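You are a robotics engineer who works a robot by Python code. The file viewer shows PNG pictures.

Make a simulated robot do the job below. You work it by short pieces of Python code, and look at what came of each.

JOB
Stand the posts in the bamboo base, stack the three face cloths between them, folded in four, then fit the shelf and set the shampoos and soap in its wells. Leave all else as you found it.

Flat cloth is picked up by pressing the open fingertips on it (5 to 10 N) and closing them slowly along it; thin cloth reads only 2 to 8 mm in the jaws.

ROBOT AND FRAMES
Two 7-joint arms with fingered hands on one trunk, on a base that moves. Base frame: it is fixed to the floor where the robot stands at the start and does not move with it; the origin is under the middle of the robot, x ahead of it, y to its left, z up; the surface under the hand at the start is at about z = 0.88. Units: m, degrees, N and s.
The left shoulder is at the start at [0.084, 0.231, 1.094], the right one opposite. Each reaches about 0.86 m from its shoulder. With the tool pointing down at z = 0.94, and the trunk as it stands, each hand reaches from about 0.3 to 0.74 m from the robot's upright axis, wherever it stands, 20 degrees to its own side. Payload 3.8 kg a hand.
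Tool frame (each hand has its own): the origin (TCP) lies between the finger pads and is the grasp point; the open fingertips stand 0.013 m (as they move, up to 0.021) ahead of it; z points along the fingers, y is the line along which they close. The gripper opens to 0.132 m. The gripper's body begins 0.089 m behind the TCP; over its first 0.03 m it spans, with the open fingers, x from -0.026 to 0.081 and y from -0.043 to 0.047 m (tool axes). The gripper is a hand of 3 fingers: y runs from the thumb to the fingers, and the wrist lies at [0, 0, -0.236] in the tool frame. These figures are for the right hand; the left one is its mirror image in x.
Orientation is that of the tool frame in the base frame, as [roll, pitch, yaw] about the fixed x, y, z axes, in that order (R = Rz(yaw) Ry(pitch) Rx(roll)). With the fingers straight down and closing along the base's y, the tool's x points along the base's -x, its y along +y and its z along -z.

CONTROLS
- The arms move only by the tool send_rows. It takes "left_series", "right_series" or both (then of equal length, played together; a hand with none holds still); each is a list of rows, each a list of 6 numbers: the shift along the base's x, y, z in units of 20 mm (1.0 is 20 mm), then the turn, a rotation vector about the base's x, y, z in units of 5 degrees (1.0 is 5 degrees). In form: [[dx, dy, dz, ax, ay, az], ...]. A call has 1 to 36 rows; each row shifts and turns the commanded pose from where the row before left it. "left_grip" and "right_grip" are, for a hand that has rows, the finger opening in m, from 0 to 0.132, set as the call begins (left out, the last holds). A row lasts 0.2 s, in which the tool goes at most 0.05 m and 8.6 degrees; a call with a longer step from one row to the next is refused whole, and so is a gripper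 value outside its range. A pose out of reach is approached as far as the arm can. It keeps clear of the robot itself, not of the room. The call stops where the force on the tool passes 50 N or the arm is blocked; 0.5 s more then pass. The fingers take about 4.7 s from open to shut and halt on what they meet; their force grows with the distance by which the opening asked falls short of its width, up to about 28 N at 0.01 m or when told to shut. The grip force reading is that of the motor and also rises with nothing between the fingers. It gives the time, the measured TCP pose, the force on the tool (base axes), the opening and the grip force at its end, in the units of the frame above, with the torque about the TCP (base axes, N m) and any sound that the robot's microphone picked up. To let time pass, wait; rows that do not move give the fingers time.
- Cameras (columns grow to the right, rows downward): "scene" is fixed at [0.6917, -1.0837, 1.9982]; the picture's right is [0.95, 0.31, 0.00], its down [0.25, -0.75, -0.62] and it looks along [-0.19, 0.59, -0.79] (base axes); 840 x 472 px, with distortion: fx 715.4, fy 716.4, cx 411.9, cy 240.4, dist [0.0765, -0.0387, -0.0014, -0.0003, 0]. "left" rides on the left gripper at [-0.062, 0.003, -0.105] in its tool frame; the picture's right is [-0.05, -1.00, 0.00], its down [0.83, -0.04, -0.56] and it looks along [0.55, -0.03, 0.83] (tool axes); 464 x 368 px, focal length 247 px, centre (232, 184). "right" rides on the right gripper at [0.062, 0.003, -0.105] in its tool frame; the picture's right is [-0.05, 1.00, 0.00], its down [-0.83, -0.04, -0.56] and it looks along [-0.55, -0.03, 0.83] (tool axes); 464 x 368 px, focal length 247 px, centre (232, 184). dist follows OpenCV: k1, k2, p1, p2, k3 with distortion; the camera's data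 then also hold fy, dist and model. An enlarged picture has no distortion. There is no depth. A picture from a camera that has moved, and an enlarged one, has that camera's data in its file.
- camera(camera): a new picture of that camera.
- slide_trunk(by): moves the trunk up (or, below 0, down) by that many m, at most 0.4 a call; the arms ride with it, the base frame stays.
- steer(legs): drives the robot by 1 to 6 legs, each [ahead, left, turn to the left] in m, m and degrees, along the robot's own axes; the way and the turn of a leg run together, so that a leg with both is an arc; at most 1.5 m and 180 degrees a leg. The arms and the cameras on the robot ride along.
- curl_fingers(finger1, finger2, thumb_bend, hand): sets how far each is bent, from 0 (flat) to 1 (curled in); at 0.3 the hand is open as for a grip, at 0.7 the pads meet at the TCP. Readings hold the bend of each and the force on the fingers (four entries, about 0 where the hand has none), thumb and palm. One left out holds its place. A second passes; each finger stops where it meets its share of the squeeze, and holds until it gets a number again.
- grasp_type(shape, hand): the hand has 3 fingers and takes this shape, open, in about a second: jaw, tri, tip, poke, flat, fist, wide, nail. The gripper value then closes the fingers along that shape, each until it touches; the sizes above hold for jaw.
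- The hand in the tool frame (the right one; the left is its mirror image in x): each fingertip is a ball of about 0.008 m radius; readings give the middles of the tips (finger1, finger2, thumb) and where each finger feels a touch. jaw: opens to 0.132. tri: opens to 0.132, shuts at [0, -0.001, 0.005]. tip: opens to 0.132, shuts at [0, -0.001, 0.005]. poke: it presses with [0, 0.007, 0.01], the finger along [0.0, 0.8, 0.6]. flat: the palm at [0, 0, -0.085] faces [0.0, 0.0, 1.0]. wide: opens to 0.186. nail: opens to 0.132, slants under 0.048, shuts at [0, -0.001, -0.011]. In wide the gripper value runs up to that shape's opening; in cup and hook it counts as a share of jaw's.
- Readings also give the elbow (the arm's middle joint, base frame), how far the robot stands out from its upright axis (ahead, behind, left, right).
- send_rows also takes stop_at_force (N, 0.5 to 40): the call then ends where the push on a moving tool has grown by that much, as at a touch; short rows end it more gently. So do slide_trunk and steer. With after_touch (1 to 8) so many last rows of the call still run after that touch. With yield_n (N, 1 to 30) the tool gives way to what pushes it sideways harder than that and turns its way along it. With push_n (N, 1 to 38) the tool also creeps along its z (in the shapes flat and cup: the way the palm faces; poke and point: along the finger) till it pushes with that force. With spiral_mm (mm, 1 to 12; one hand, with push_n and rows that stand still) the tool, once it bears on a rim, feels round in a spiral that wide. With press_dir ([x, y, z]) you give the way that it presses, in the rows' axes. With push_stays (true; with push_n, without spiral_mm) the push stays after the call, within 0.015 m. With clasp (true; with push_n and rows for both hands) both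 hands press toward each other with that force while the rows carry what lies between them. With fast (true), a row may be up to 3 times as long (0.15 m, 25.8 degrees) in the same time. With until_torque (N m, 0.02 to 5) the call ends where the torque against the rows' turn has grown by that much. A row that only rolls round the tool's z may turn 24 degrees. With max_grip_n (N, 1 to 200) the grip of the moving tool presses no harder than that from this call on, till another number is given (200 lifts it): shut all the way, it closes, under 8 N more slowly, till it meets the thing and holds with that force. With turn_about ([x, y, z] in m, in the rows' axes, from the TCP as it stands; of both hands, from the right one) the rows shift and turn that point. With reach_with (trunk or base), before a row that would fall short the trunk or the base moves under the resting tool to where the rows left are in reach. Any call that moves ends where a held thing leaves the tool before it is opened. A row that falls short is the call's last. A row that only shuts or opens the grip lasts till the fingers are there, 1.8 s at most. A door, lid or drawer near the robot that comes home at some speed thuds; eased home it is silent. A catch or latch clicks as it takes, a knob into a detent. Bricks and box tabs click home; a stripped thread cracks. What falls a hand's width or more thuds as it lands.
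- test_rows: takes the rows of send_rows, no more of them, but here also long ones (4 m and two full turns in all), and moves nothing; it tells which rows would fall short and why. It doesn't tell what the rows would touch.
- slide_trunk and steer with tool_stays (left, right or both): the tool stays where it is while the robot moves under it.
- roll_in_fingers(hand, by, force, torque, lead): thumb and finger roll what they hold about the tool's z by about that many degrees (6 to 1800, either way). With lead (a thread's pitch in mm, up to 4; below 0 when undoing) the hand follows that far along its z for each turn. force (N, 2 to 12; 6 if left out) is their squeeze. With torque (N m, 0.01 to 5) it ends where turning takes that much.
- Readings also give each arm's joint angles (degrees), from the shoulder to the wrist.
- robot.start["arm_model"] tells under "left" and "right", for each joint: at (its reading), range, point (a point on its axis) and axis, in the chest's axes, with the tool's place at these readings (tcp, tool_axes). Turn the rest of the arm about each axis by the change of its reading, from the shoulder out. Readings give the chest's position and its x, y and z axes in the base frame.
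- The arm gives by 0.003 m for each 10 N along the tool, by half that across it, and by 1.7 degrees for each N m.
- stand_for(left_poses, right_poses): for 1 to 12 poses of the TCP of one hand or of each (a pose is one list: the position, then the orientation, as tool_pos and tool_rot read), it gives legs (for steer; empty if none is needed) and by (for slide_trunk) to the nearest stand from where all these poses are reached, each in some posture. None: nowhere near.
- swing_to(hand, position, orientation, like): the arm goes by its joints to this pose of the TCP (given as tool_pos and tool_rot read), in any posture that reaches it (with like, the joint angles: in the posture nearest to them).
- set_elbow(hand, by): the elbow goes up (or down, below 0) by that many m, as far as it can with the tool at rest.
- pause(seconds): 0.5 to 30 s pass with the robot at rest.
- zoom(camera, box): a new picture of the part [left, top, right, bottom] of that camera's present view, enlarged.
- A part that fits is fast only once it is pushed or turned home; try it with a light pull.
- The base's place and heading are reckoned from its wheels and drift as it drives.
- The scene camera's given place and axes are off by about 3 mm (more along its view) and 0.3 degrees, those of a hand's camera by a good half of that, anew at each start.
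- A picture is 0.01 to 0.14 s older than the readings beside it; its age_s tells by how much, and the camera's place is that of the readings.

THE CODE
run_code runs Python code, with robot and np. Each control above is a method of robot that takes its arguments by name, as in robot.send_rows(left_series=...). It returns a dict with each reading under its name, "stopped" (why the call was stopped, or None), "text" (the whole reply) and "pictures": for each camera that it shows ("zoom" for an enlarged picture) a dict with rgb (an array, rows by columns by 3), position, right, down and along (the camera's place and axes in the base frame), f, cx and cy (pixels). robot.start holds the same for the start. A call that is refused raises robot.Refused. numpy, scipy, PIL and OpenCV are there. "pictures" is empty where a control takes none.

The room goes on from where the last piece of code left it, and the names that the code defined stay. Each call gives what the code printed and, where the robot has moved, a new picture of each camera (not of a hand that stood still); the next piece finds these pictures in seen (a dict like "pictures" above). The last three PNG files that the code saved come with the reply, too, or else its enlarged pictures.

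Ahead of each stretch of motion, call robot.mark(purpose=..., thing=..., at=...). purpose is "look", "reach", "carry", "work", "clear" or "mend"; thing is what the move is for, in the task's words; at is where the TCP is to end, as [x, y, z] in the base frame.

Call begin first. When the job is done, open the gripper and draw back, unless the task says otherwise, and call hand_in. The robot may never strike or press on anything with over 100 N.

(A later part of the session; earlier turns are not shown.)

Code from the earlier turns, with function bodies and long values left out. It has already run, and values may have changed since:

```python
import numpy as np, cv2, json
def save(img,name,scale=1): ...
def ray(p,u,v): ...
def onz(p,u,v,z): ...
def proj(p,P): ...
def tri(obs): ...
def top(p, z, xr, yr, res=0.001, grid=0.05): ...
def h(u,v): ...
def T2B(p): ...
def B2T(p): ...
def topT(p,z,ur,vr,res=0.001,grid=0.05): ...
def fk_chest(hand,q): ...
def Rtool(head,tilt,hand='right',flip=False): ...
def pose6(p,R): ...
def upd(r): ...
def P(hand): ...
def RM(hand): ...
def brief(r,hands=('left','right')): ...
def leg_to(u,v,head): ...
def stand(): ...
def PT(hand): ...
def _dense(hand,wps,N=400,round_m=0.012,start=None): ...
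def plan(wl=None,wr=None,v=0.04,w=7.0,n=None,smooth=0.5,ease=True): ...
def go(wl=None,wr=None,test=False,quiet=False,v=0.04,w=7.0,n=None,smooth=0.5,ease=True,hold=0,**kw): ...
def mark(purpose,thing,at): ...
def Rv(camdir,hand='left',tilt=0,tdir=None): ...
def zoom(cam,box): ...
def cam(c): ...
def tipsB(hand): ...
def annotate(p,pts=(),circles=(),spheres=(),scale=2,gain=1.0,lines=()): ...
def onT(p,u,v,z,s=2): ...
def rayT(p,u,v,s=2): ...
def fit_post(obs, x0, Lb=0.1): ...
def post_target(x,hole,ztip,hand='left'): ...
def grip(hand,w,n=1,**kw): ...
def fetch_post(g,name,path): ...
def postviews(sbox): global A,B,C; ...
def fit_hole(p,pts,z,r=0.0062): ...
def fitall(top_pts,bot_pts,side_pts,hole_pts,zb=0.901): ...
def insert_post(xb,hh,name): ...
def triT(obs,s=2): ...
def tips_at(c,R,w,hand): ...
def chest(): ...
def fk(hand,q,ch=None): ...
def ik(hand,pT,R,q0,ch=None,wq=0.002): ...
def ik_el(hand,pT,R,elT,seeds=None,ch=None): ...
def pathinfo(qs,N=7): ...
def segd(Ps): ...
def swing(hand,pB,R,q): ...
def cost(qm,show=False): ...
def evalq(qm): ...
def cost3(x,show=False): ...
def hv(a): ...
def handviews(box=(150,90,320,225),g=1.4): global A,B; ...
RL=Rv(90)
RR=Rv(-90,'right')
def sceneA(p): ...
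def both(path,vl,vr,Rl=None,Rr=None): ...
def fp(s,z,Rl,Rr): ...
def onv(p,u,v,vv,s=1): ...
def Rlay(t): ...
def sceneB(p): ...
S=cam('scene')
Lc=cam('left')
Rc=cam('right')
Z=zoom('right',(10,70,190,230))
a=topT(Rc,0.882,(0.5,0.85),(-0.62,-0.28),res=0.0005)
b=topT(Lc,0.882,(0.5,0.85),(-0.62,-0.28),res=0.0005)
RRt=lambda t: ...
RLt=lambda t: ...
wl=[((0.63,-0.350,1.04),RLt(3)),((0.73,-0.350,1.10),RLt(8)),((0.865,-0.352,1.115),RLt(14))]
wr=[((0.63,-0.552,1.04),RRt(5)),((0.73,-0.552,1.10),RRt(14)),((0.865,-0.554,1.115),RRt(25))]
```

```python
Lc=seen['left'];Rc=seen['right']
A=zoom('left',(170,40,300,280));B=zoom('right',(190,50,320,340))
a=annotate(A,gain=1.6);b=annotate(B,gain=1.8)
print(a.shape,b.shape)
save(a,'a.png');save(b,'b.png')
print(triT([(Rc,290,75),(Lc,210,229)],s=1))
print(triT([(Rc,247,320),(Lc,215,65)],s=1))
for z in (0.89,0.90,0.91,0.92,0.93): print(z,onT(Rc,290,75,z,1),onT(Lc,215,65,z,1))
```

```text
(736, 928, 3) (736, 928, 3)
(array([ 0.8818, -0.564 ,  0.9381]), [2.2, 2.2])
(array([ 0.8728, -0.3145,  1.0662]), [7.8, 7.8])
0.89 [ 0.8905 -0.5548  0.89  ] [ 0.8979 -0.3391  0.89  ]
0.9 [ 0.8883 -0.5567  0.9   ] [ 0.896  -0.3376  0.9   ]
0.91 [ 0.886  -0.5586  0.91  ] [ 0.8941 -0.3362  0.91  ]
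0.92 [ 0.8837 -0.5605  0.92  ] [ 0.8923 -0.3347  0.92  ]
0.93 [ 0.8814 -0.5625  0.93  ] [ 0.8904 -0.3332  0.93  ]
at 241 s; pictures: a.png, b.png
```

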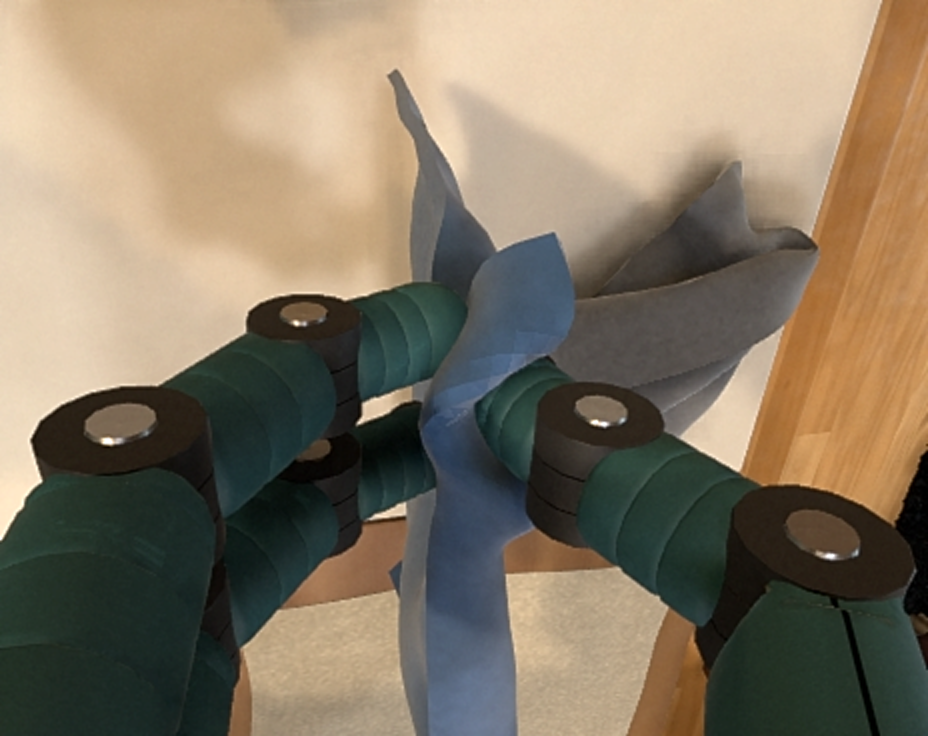

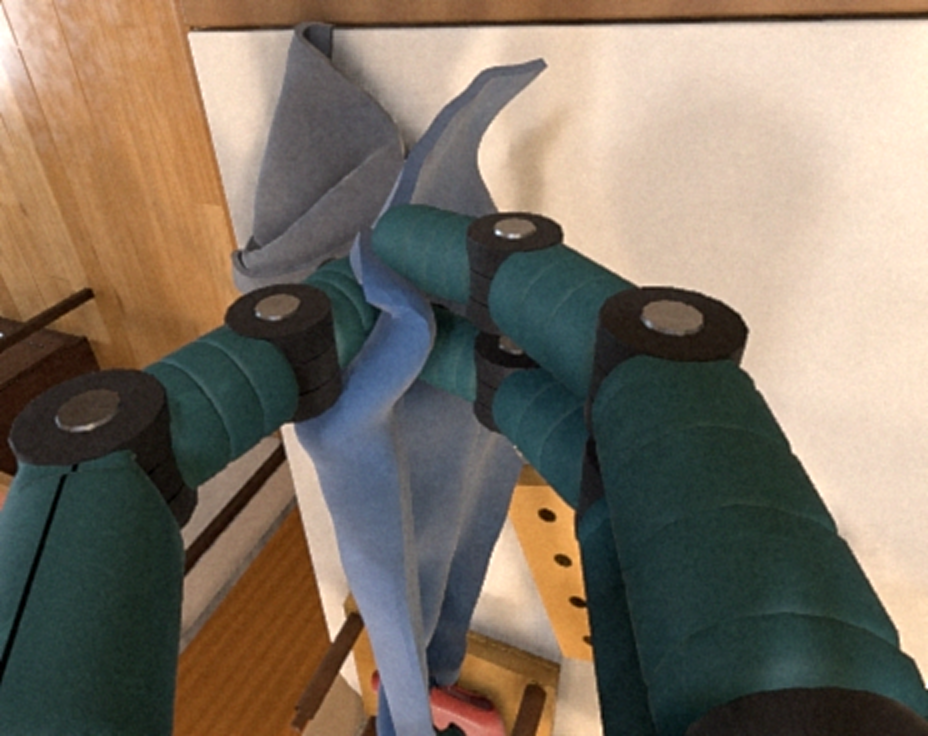

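```python
mark('work','blue face cloth',(0.70,-0.350,1.036))
wl=[((0.853,-0.352,1.066),RLt(14)),((0.80,-0.351,1.052),RLt(12)),((0.70,-0.350,1.036),RLt(8))]
wr=[((0.853,-0.554,1.066),RRt(23)),((0.80,-0.553,1.052),RRt(18)),((0.70,-0.552,1.036),RRt(9))]
r=go(wl,wr,v=0.018)
```

```text
t 244.1 stopped: None
  left T [ 0.6991 -0.3502  1.0366] z [ 0.146 -0.002 -0.989] y [-0.989 -0.    -0.146] F [-0.  -1.1 -0.1] M [-0.03 -0.03 -0.04] w 0.0 g 28.8 q [141.9, 53.2, -81.1, 104.6, -67.8, 95.4, 116.2]
  right T [ 0.6995 -0.5526  1.0369] z [ 0.16  -0.    -0.987] y [-0.987  0.002 -0.16 ] F [-0.1  1.7 -0.5] M [-0.04  0.    0.03] w 0.0 g 27.4 q [137.7, 60.7, -86.3, 87.9, -69.0, 87.7, 23.0]
at 244 s; pictures: scene, right, left
```

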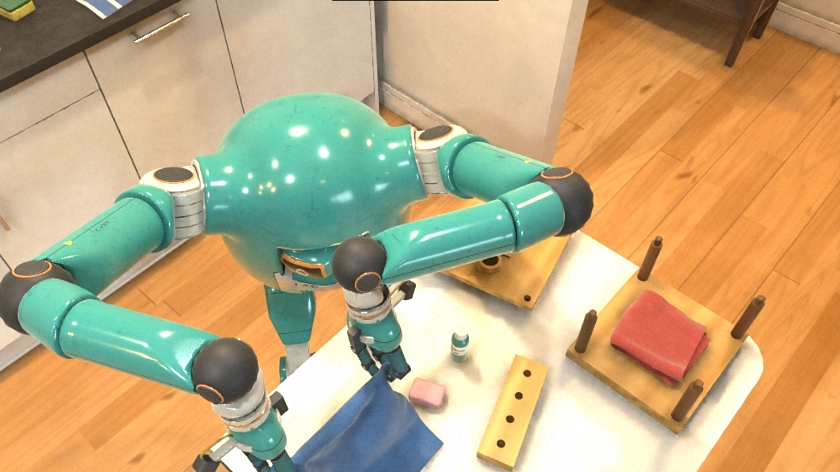

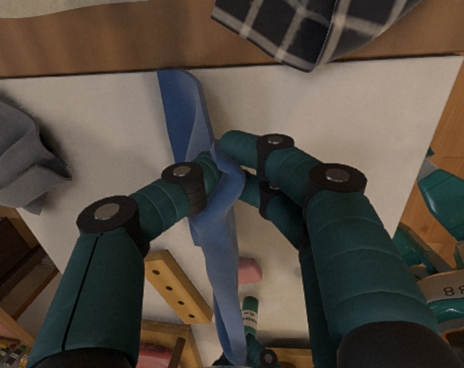

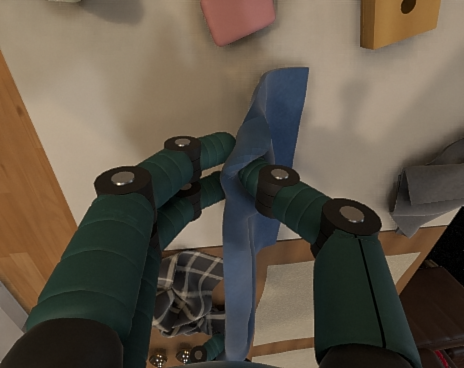

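```python
Lc=seen['left'];Rc=seen['right']
print('right corner',onT(Rc,157,70,0.882,1),'left corner',onT(Lc,308,67.5,0.882,1),onT(sceneA(seen['scene']),443,443,0.882,1))
print('soap corner',onT(Lc,219,45,0.89,1),'plaid tip',onT(Rc,309,71,0.885,1))
handviews((130,40,330,200),1.5)
```

```text
right corner [ 0.8015 -0.5752  0.882 ] left corner [ 0.7987 -0.3261  0.882 ] [ 0.7987 -0.3262  0.882 ]
soap corner [ 0.7074 -0.3093  0.89  ] plaid tip [ 0.6514 -0.5708  0.885 ]
at 244 s; pictures: a.png, b.png
```

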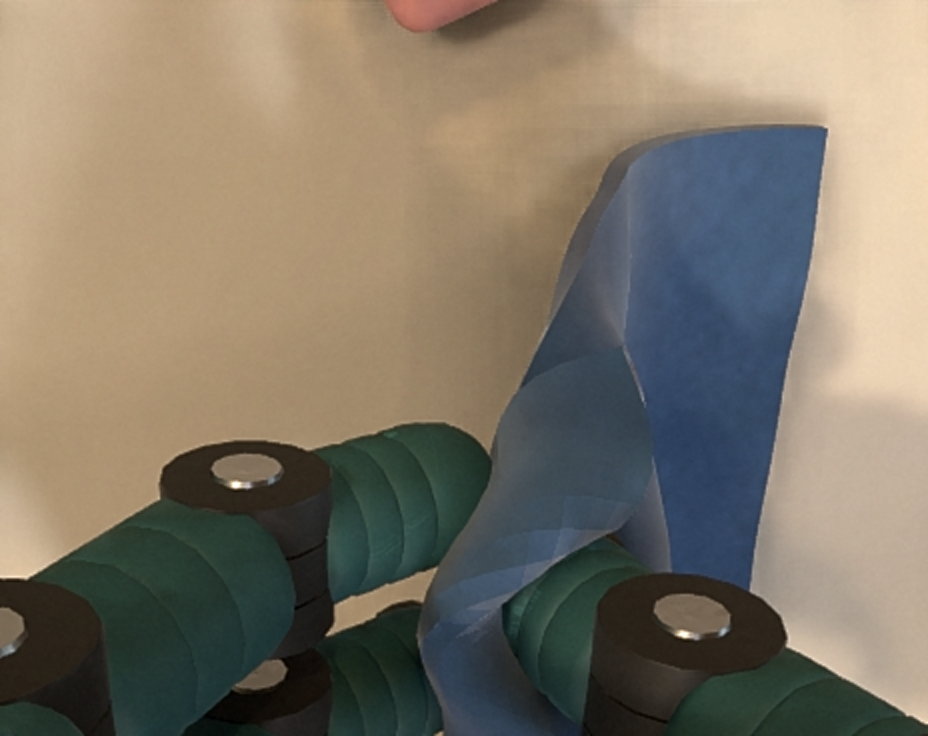

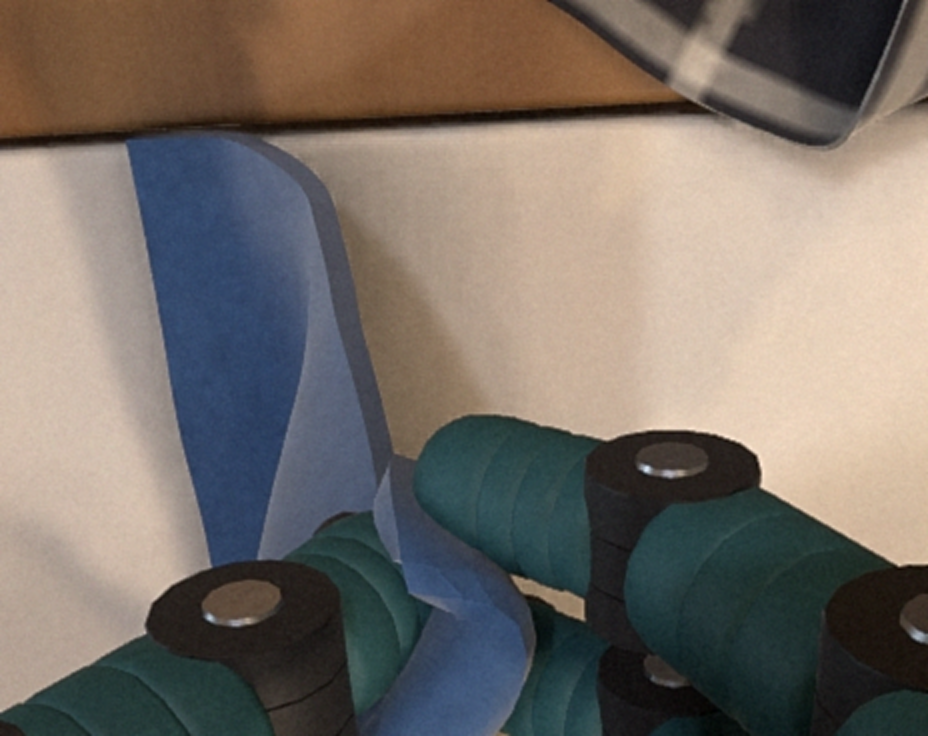

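```python
mark('work','blue face cloth',(0.735,-0.349,0.925))
wl=[((0.665,-0.349,1.0),RLt(4)),((0.652,-0.349,0.962),RLt(0)),((0.69,-0.349,0.948),RLt(0)),((0.735,-0.349,0.925),RLt(0))]
wr=[((0.665,-0.551,1.0),RRt(4)),((0.652,-0.551,0.962),RRt(0)),((0.69,-0.551,0.948),RRt(0)),((0.735,-0.551,0.925),RRt(0))]
go(wl,wr,test=True,v=0.014)
r=go(wl,wr,v=0.014)
```

```text
15 rows; every row is in reach
left fingertips at the last pose, as now bent (base frame): [[0.528, -0.607, 0.918], [0.518, -0.628, 0.919], [0.538, -0.624, 0.92]]
right fingertips at the last pose, as now bent (base frame): [[0.437, -0.814, 0.92], [0.446, -0.791, 0.92], [0.454, -0.808, 0.921]]
t 247.8 stopped: None
  left T [ 0.7357 -0.3488  0.9247] z [-0.003  0.002 -1.   ] y [-1.     0.003  0.003] F [-0.  -1.1 -0.1] M [ 0.03 -0.03 -0.02] w 0.0 g 27.8 q [128.2, 56.0, -85.4, 104.5, -73.2, 84.6, 108.8]
  right T [ 0.7353 -0.551   0.925 ] z [ 0.    -0.003 -1.   ] y [-1. -0. -0.] F [-0.4  1.3 -0.5] M [-0.05 -0.06  0.03] w 0.0 g 28.1 q [128.7, 48.2, -91.1, 75.7, -71.5, 85.7, 19.1]
at 248 s; pictures: scene, right, left
```

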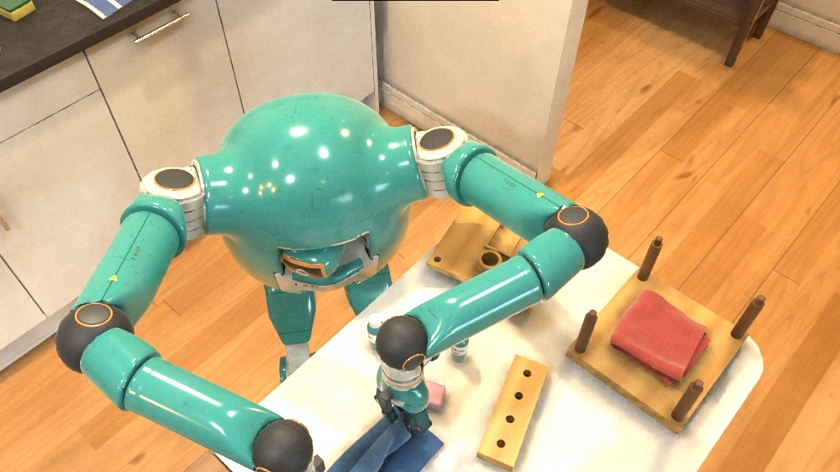

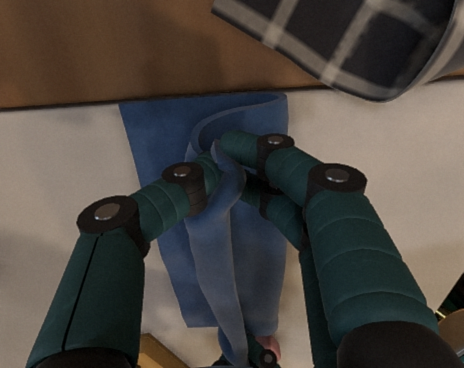

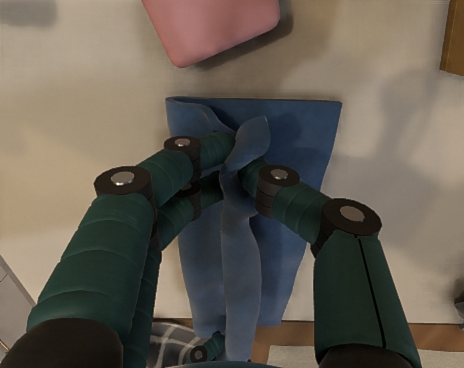

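```python
Lc=seen['left'];Rc=seen['right']
print('right far',onT(Rc,119,103,0.882,1),'right fold',onT(Rc,287,92,0.886,1))
print('left far',onT(Lc,342,101,0.882,1),'left fold',onT(Lc,165,97,0.886,1))
handviews((130,70,350,245),1.7)
Z=zoom('scene',(330,370,460,472));save(annotate(Z,gain=1.3,scale=1.3),'z.png')
```

```text
right far [ 0.8015 -0.5751  0.882 ] right fold [ 0.7032 -0.5773  0.886 ]
left far [ 0.799 -0.325  0.882] left fold [ 0.6967 -0.3267  0.886 ]
at 248 s; pictures: a.png, b.png, z.png
```

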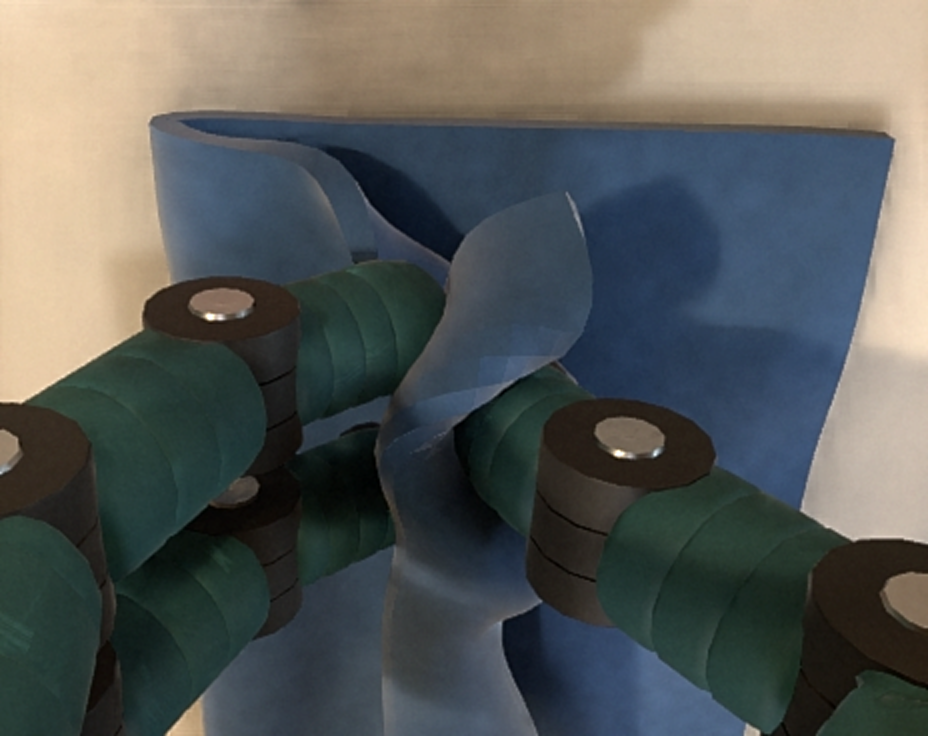

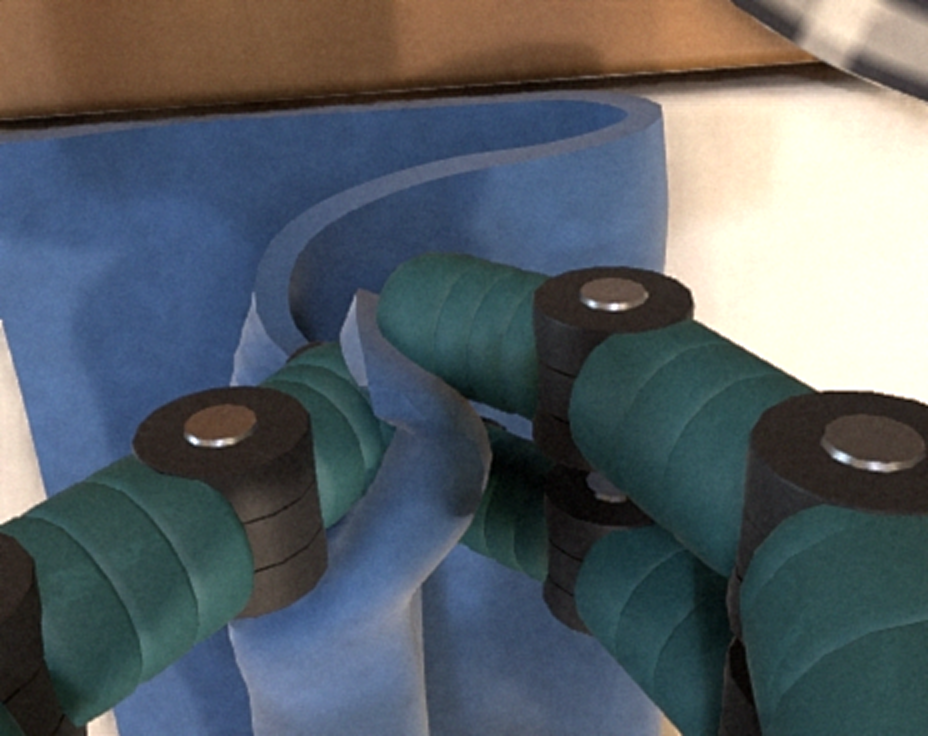

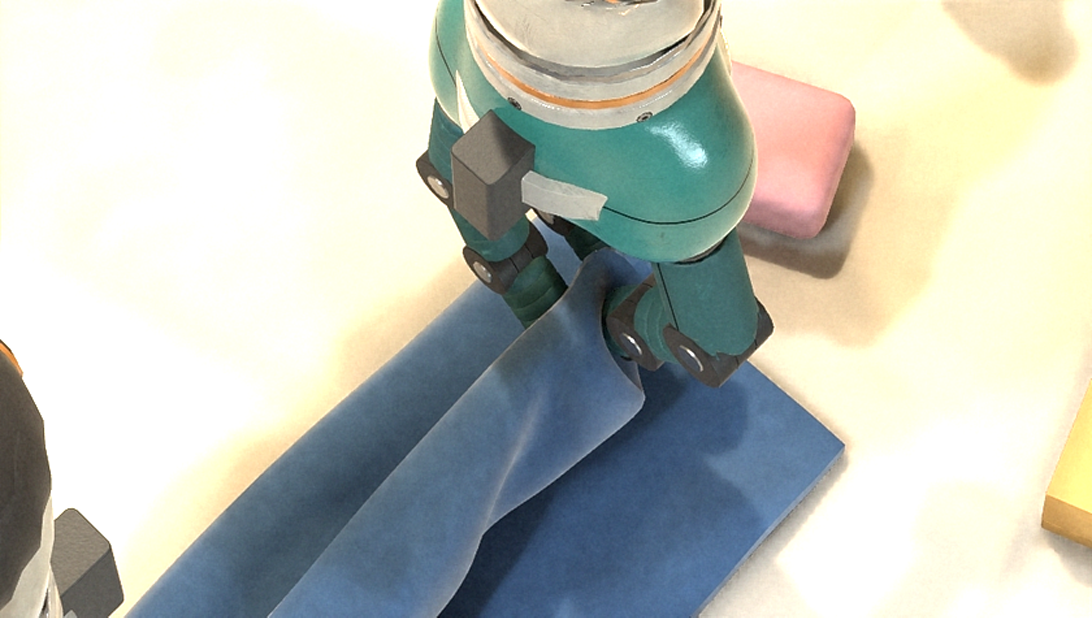

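```python
mark('mend','blue face cloth',(0.735,-0.349,0.922))
pts=[(0.685,0.955),(0.635,0.95),(0.622,0.935),(0.66,0.945),(0.70,0.937),(0.735,0.922)]
wl=[((u,-0.349,z),RL) for u,z in pts];wr=[((u,-0.551,z),RR) for u,z in pts]
r=go(wl,wr,v=0.014)
Lc=cam('left');Rc=cam('right')
handviews((130,70,350,245),1.7)
```

```text
t 252.3 stopped: None
  left T [ 0.7355 -0.3494  0.9214] z [-0.002  0.002 -1.   ] y [-1.    -0.003  0.002] F [-0.1 -0.8 -0.1] M [ 0.01 -0.04 -0.03] w 0.0 g 28.2 q [127.8, 55.7, -85.6, 104.6, -73.6, 84.1, 109.4]
  right T [ 0.7355 -0.5512  0.9215] z [-0.003  0.002 -1.   ] y [-1.    -0.     0.003] F [-0.3  1.2 -0.5] M [-0.06 -0.05  0.03] w 0.0 g 28.4 q [128.6, 48.0, -91.9, 75.5, -71.0, 85.1, 18.7]
at 252 s; pictures: scene, right, left, a.png, b.png
```

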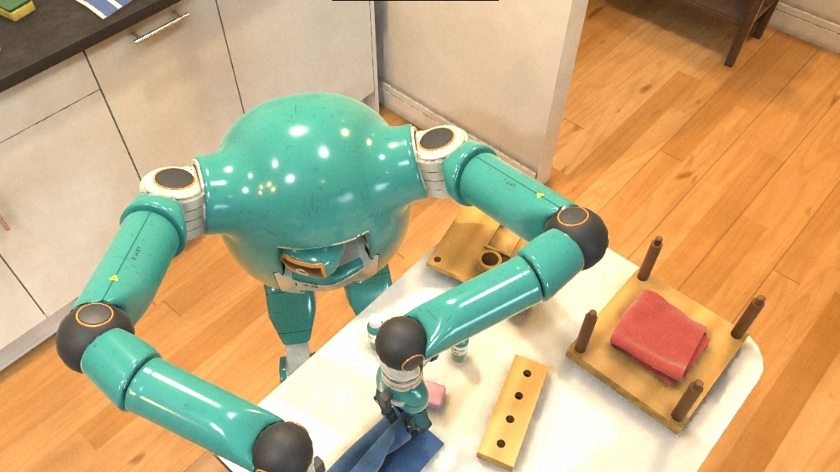

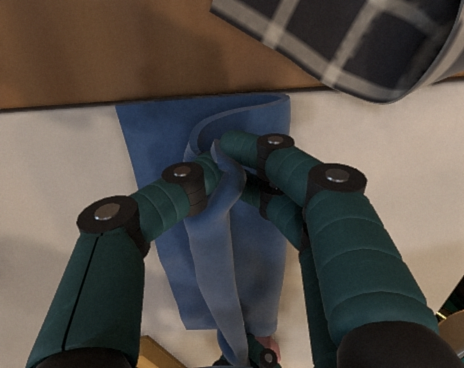

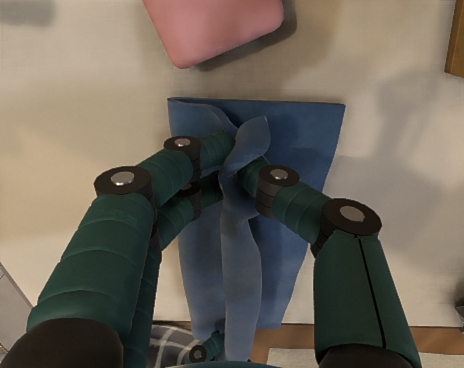

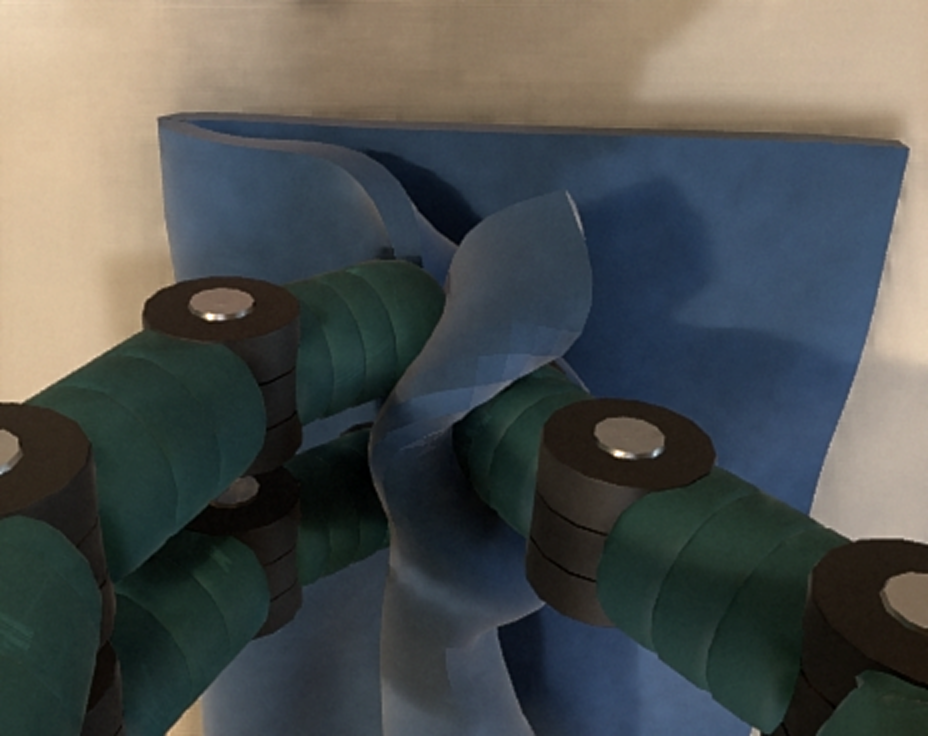

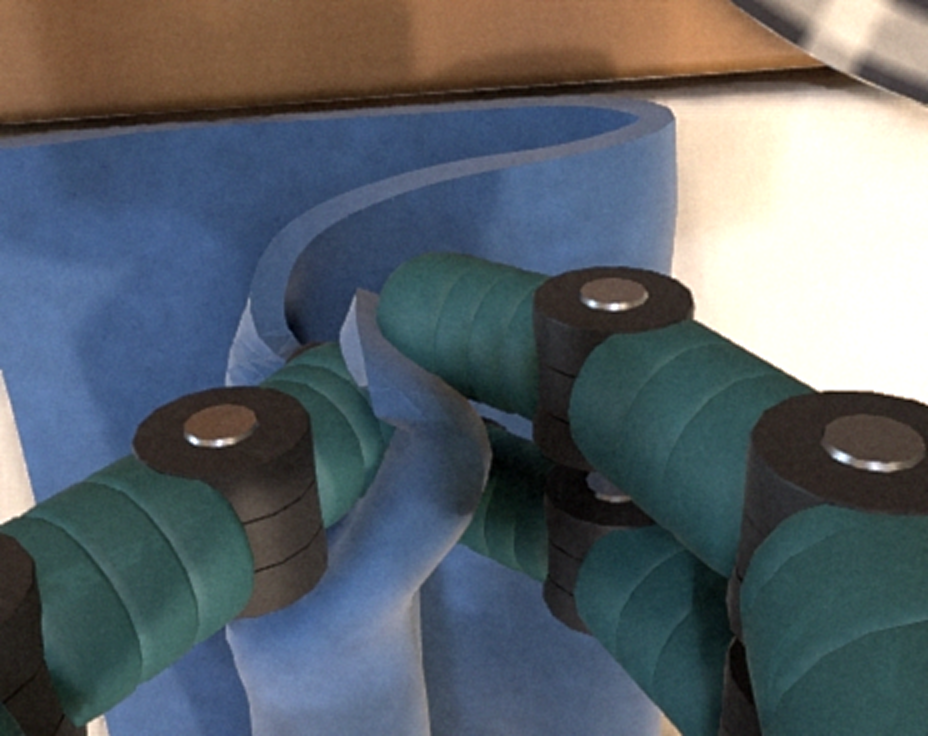

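```python
A2=zoom('left',(150,190,330,368));B2=zoom('right',(140,190,320,368))
save(np.hstack([annotate(A2,gain=2.0),annotate(B2,gain=2.2)]),'a.png')
Z=zoom('scene',(310,385,465,472));save(annotate(Z,gain=1.5,scale=2),'z.png')
A3=zoom('left',(190,95,290,175));B3=zoom('right',(170,110,270,190))
save(np.hstack([annotate(A3,gain=2.0),annotate(B3,gain=2.2)]),'b.png')
```

```text
at 258 s; pictures: a.png, z.png, b.png
```

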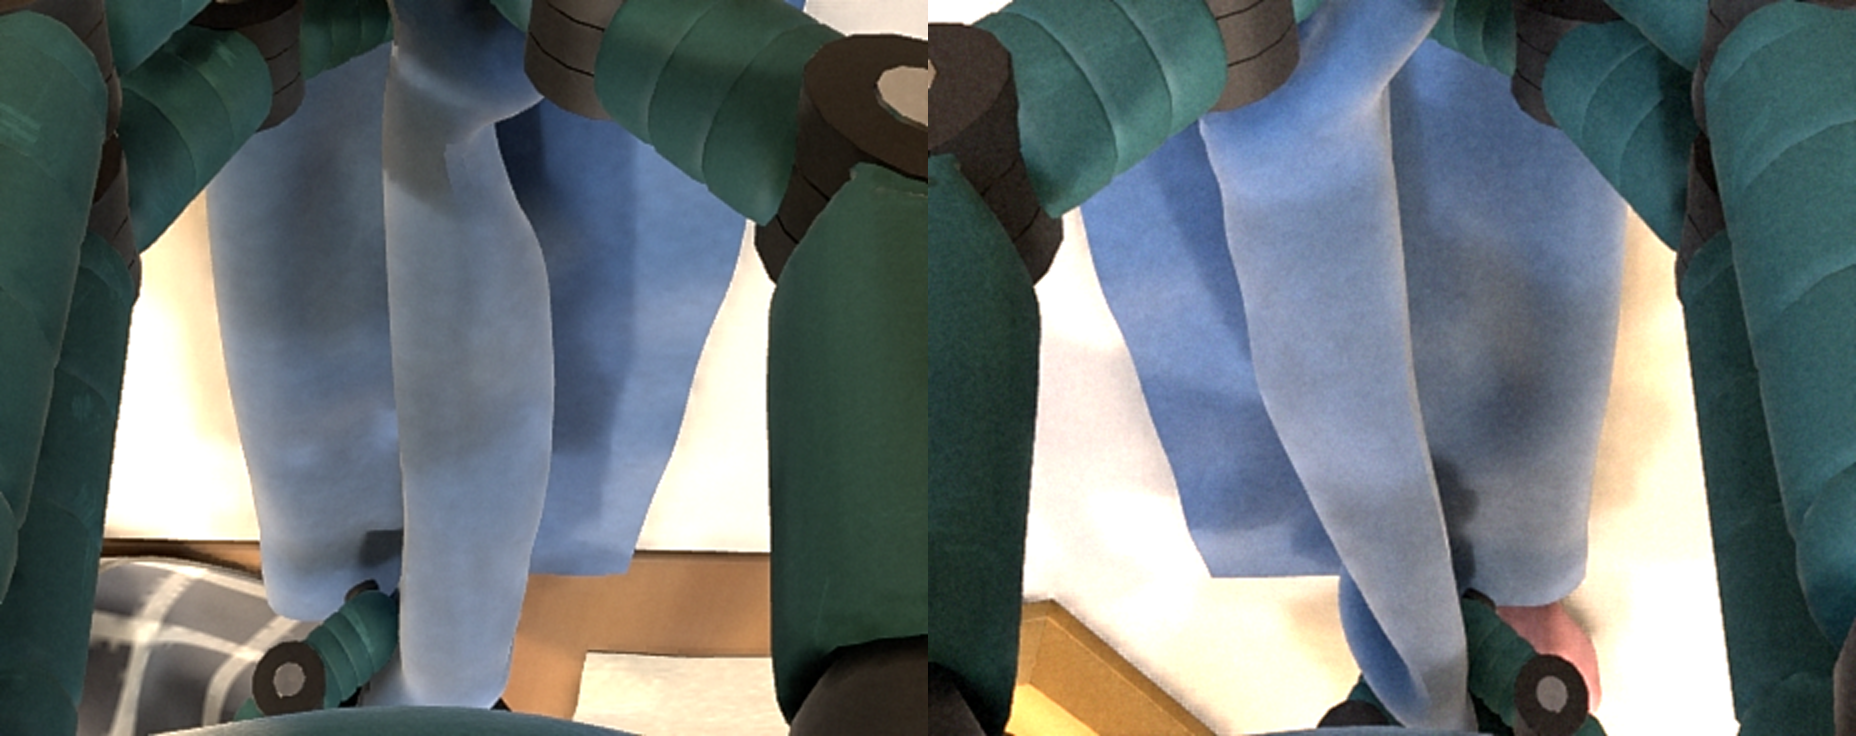

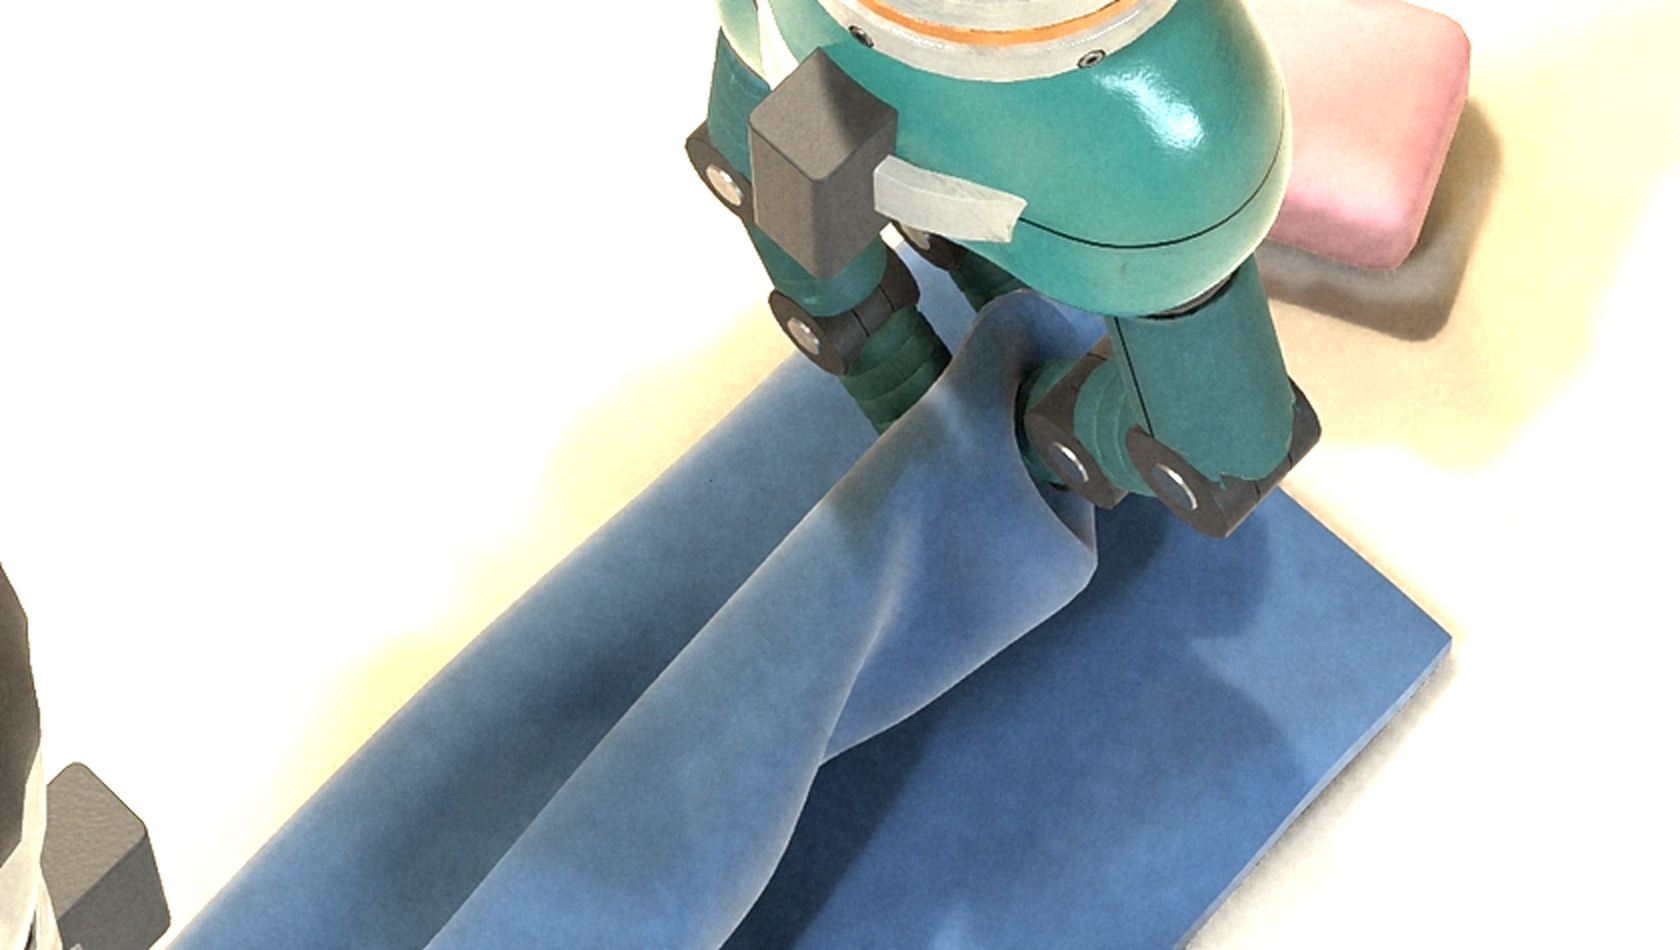

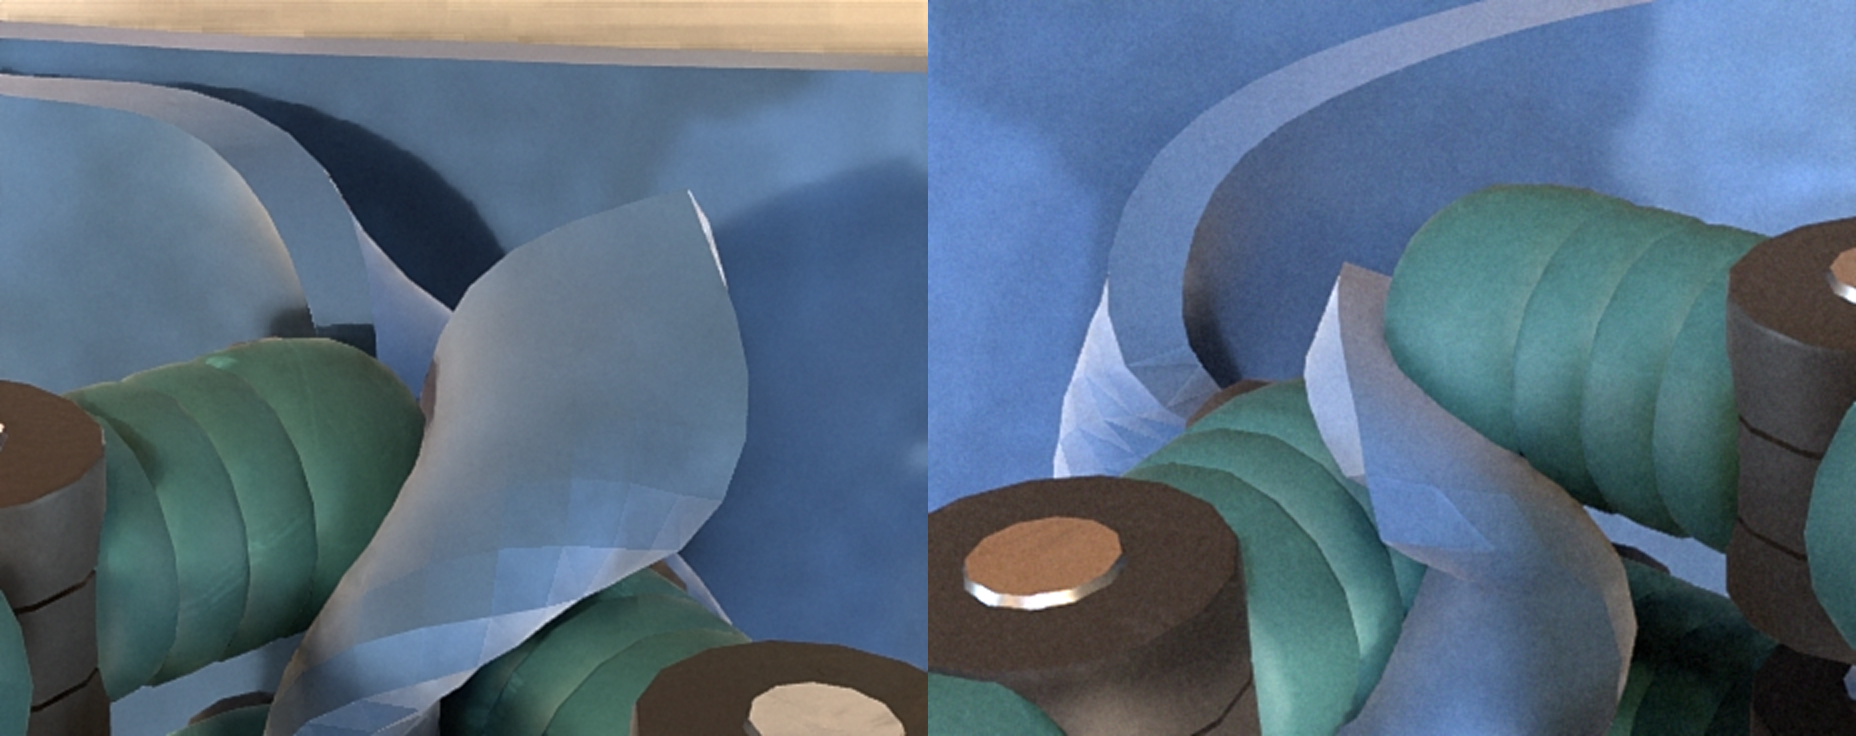

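```python
mark('mend','blue face cloth',(0.703,-0.349,0.908))
pts=[(0.70,0.94),(0.665,0.938),(0.642,0.922),(0.668,0.926),(0.69,0.918),(0.703,0.908)]
wl=[((u,-0.349,z),RL) for u,z in pts];wr=[((u,-0.551,z),RR) for u,z in pts]
r=go(wl,wr,v=0.012)
handviews((130,70,350,245),1.7)
```

```text
t 261.5 stopped: None
  left T [ 0.7031 -0.3485  0.9084] z [ 0.002 -0.005 -1.   ] y [-1.    -0.003 -0.002] F [-0.2 -0.6  0.3] M [-0.01 -0.01 -0.02] w 0.0 g 27.9 q [128.2, 54.2, -86.5, 109.9, -74.8, 81.4, 115.9]
  right T [ 0.7032 -0.5505  0.9079] z [-0.002  0.002 -1.   ] y [-1.    -0.002  0.002] F [-0.4  0.9 -0.3] M [-0.04 -0.06  0.03] w 0.0 g 27.6 q [127.8, 53.7, -92.5, 86.0, -72.2, 82.4, 23.0]
at 262 s; pictures: scene, right, left, a.png, b.png
```

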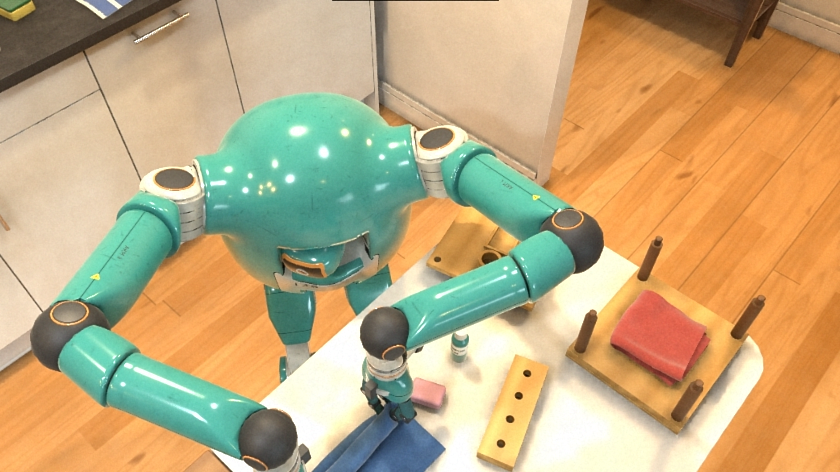

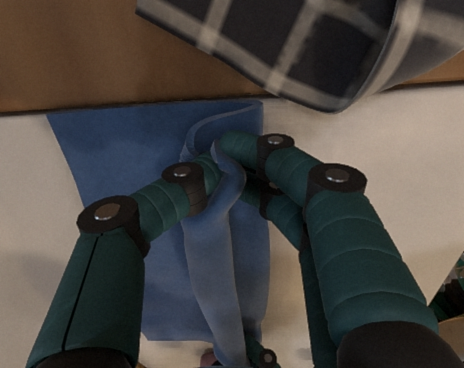

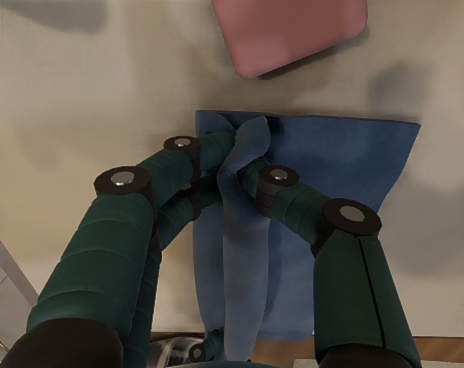

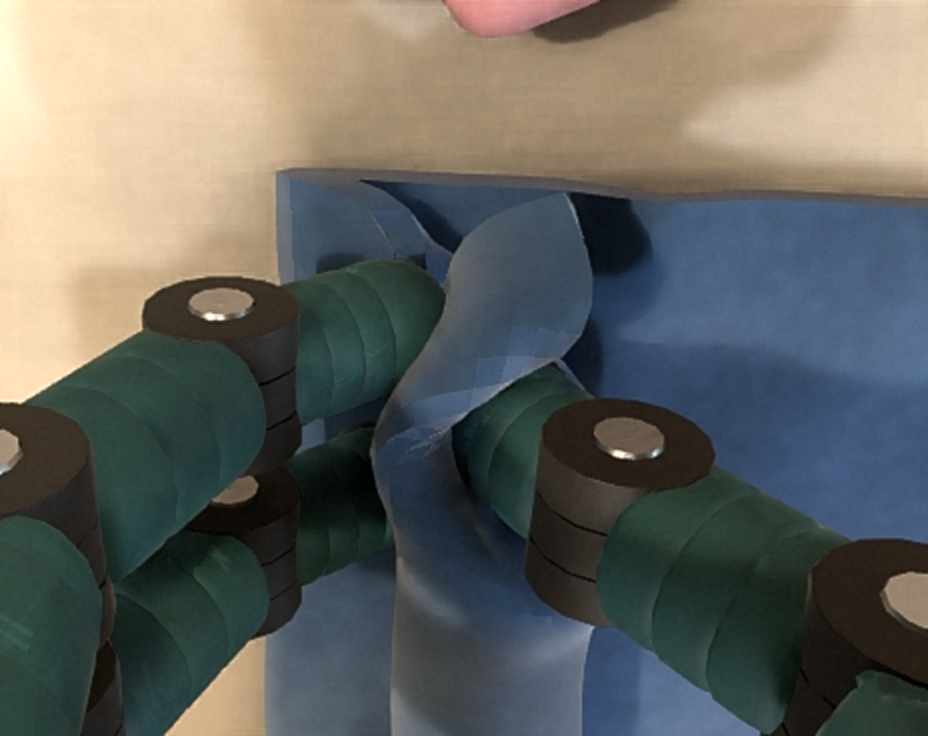

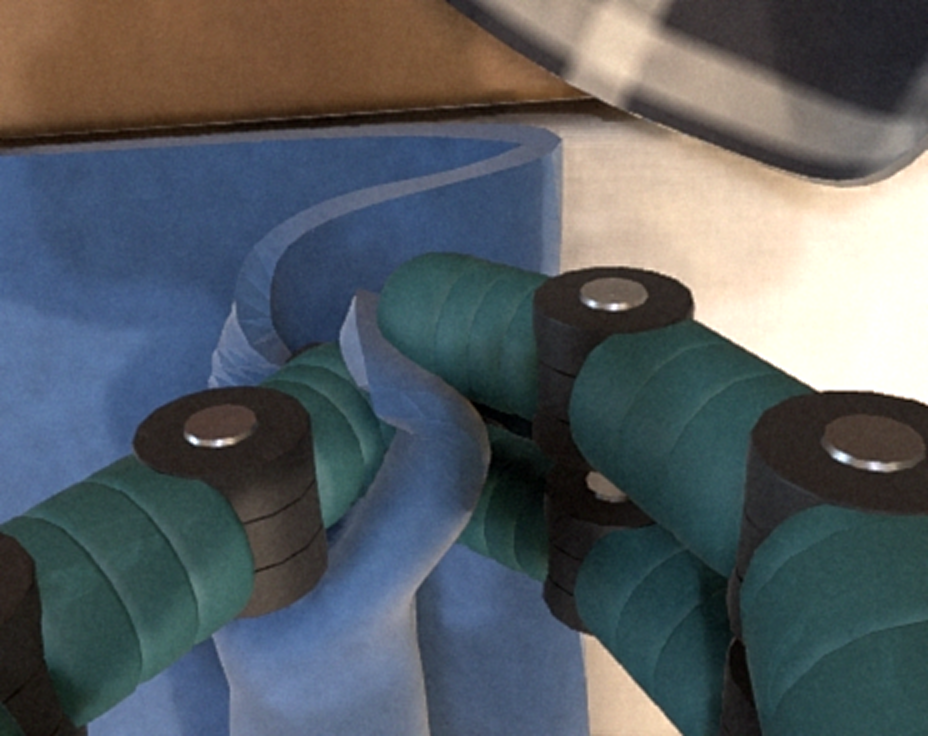

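```python
Lc=seen['left'];Rc=seen['right']
print('right far',onT(Rc,47,115,0.882,1),'right fold',onT(Rc,263,101,0.886,1),onT(Rc,270,250,0.886,1))
print('left far',onT(Lc,420,124,0.882,1),'left fold',onT(Lc,195,111,0.886,1),onT(Lc,193,250,0.886,1), 'mid far',onT(Lc,382,200,0.882,1))
```

```text
right far [ 0.8016 -0.5747  0.882 ] right fold [ 0.686  -0.5773  0.886 ] [ 0.6786 -0.466   0.886 ]
left far [ 0.8057 -0.3303  0.882 ] left fold [ 0.6829 -0.3286  0.886 ] [ 0.6784 -0.4345  0.886 ] mid far [ 0.8056 -0.3831  0.882 ]
at 262 s; pictures: none, as the robot has not moved
```

```python
mark('work','blue face cloth',(0.739,-0.349,0.908))
r=go([((0.739,-0.349,0.908),RL)],[((0.739,-0.551,0.908),RR)],n=10,ease=False,left_grip=0.06,right_grip=0.06)
handviews((100,60,380,280),1.7)
```

```text
t 264.1 stopped: None
  left T [ 0.739  -0.3484  0.9077] z [ 0.002 -0.003 -1.   ] y [-1.     0.005 -0.002] F [-0.1 -0.  -0.3] M [ 0.02 -0.02 -0.01] w 0.0609 g 0.1 q [126.7, 55.9, -86.5, 105.2, -75.2, 82.6, 108.9]
  right T [ 0.7379 -0.5518  0.908 ] z [-0.002  0.002 -1.   ] y [-1.    -0.     0.002] F [-0.5  0.3 -0.3] M [-0.04 -0.03  0.  ] w 0.0603 g 0.0 q [127.3, 47.5, -92.0, 75.4, -72.0, 83.9, 18.9]
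at 264 s; pictures: scene, right, left, a.png, b.png
```

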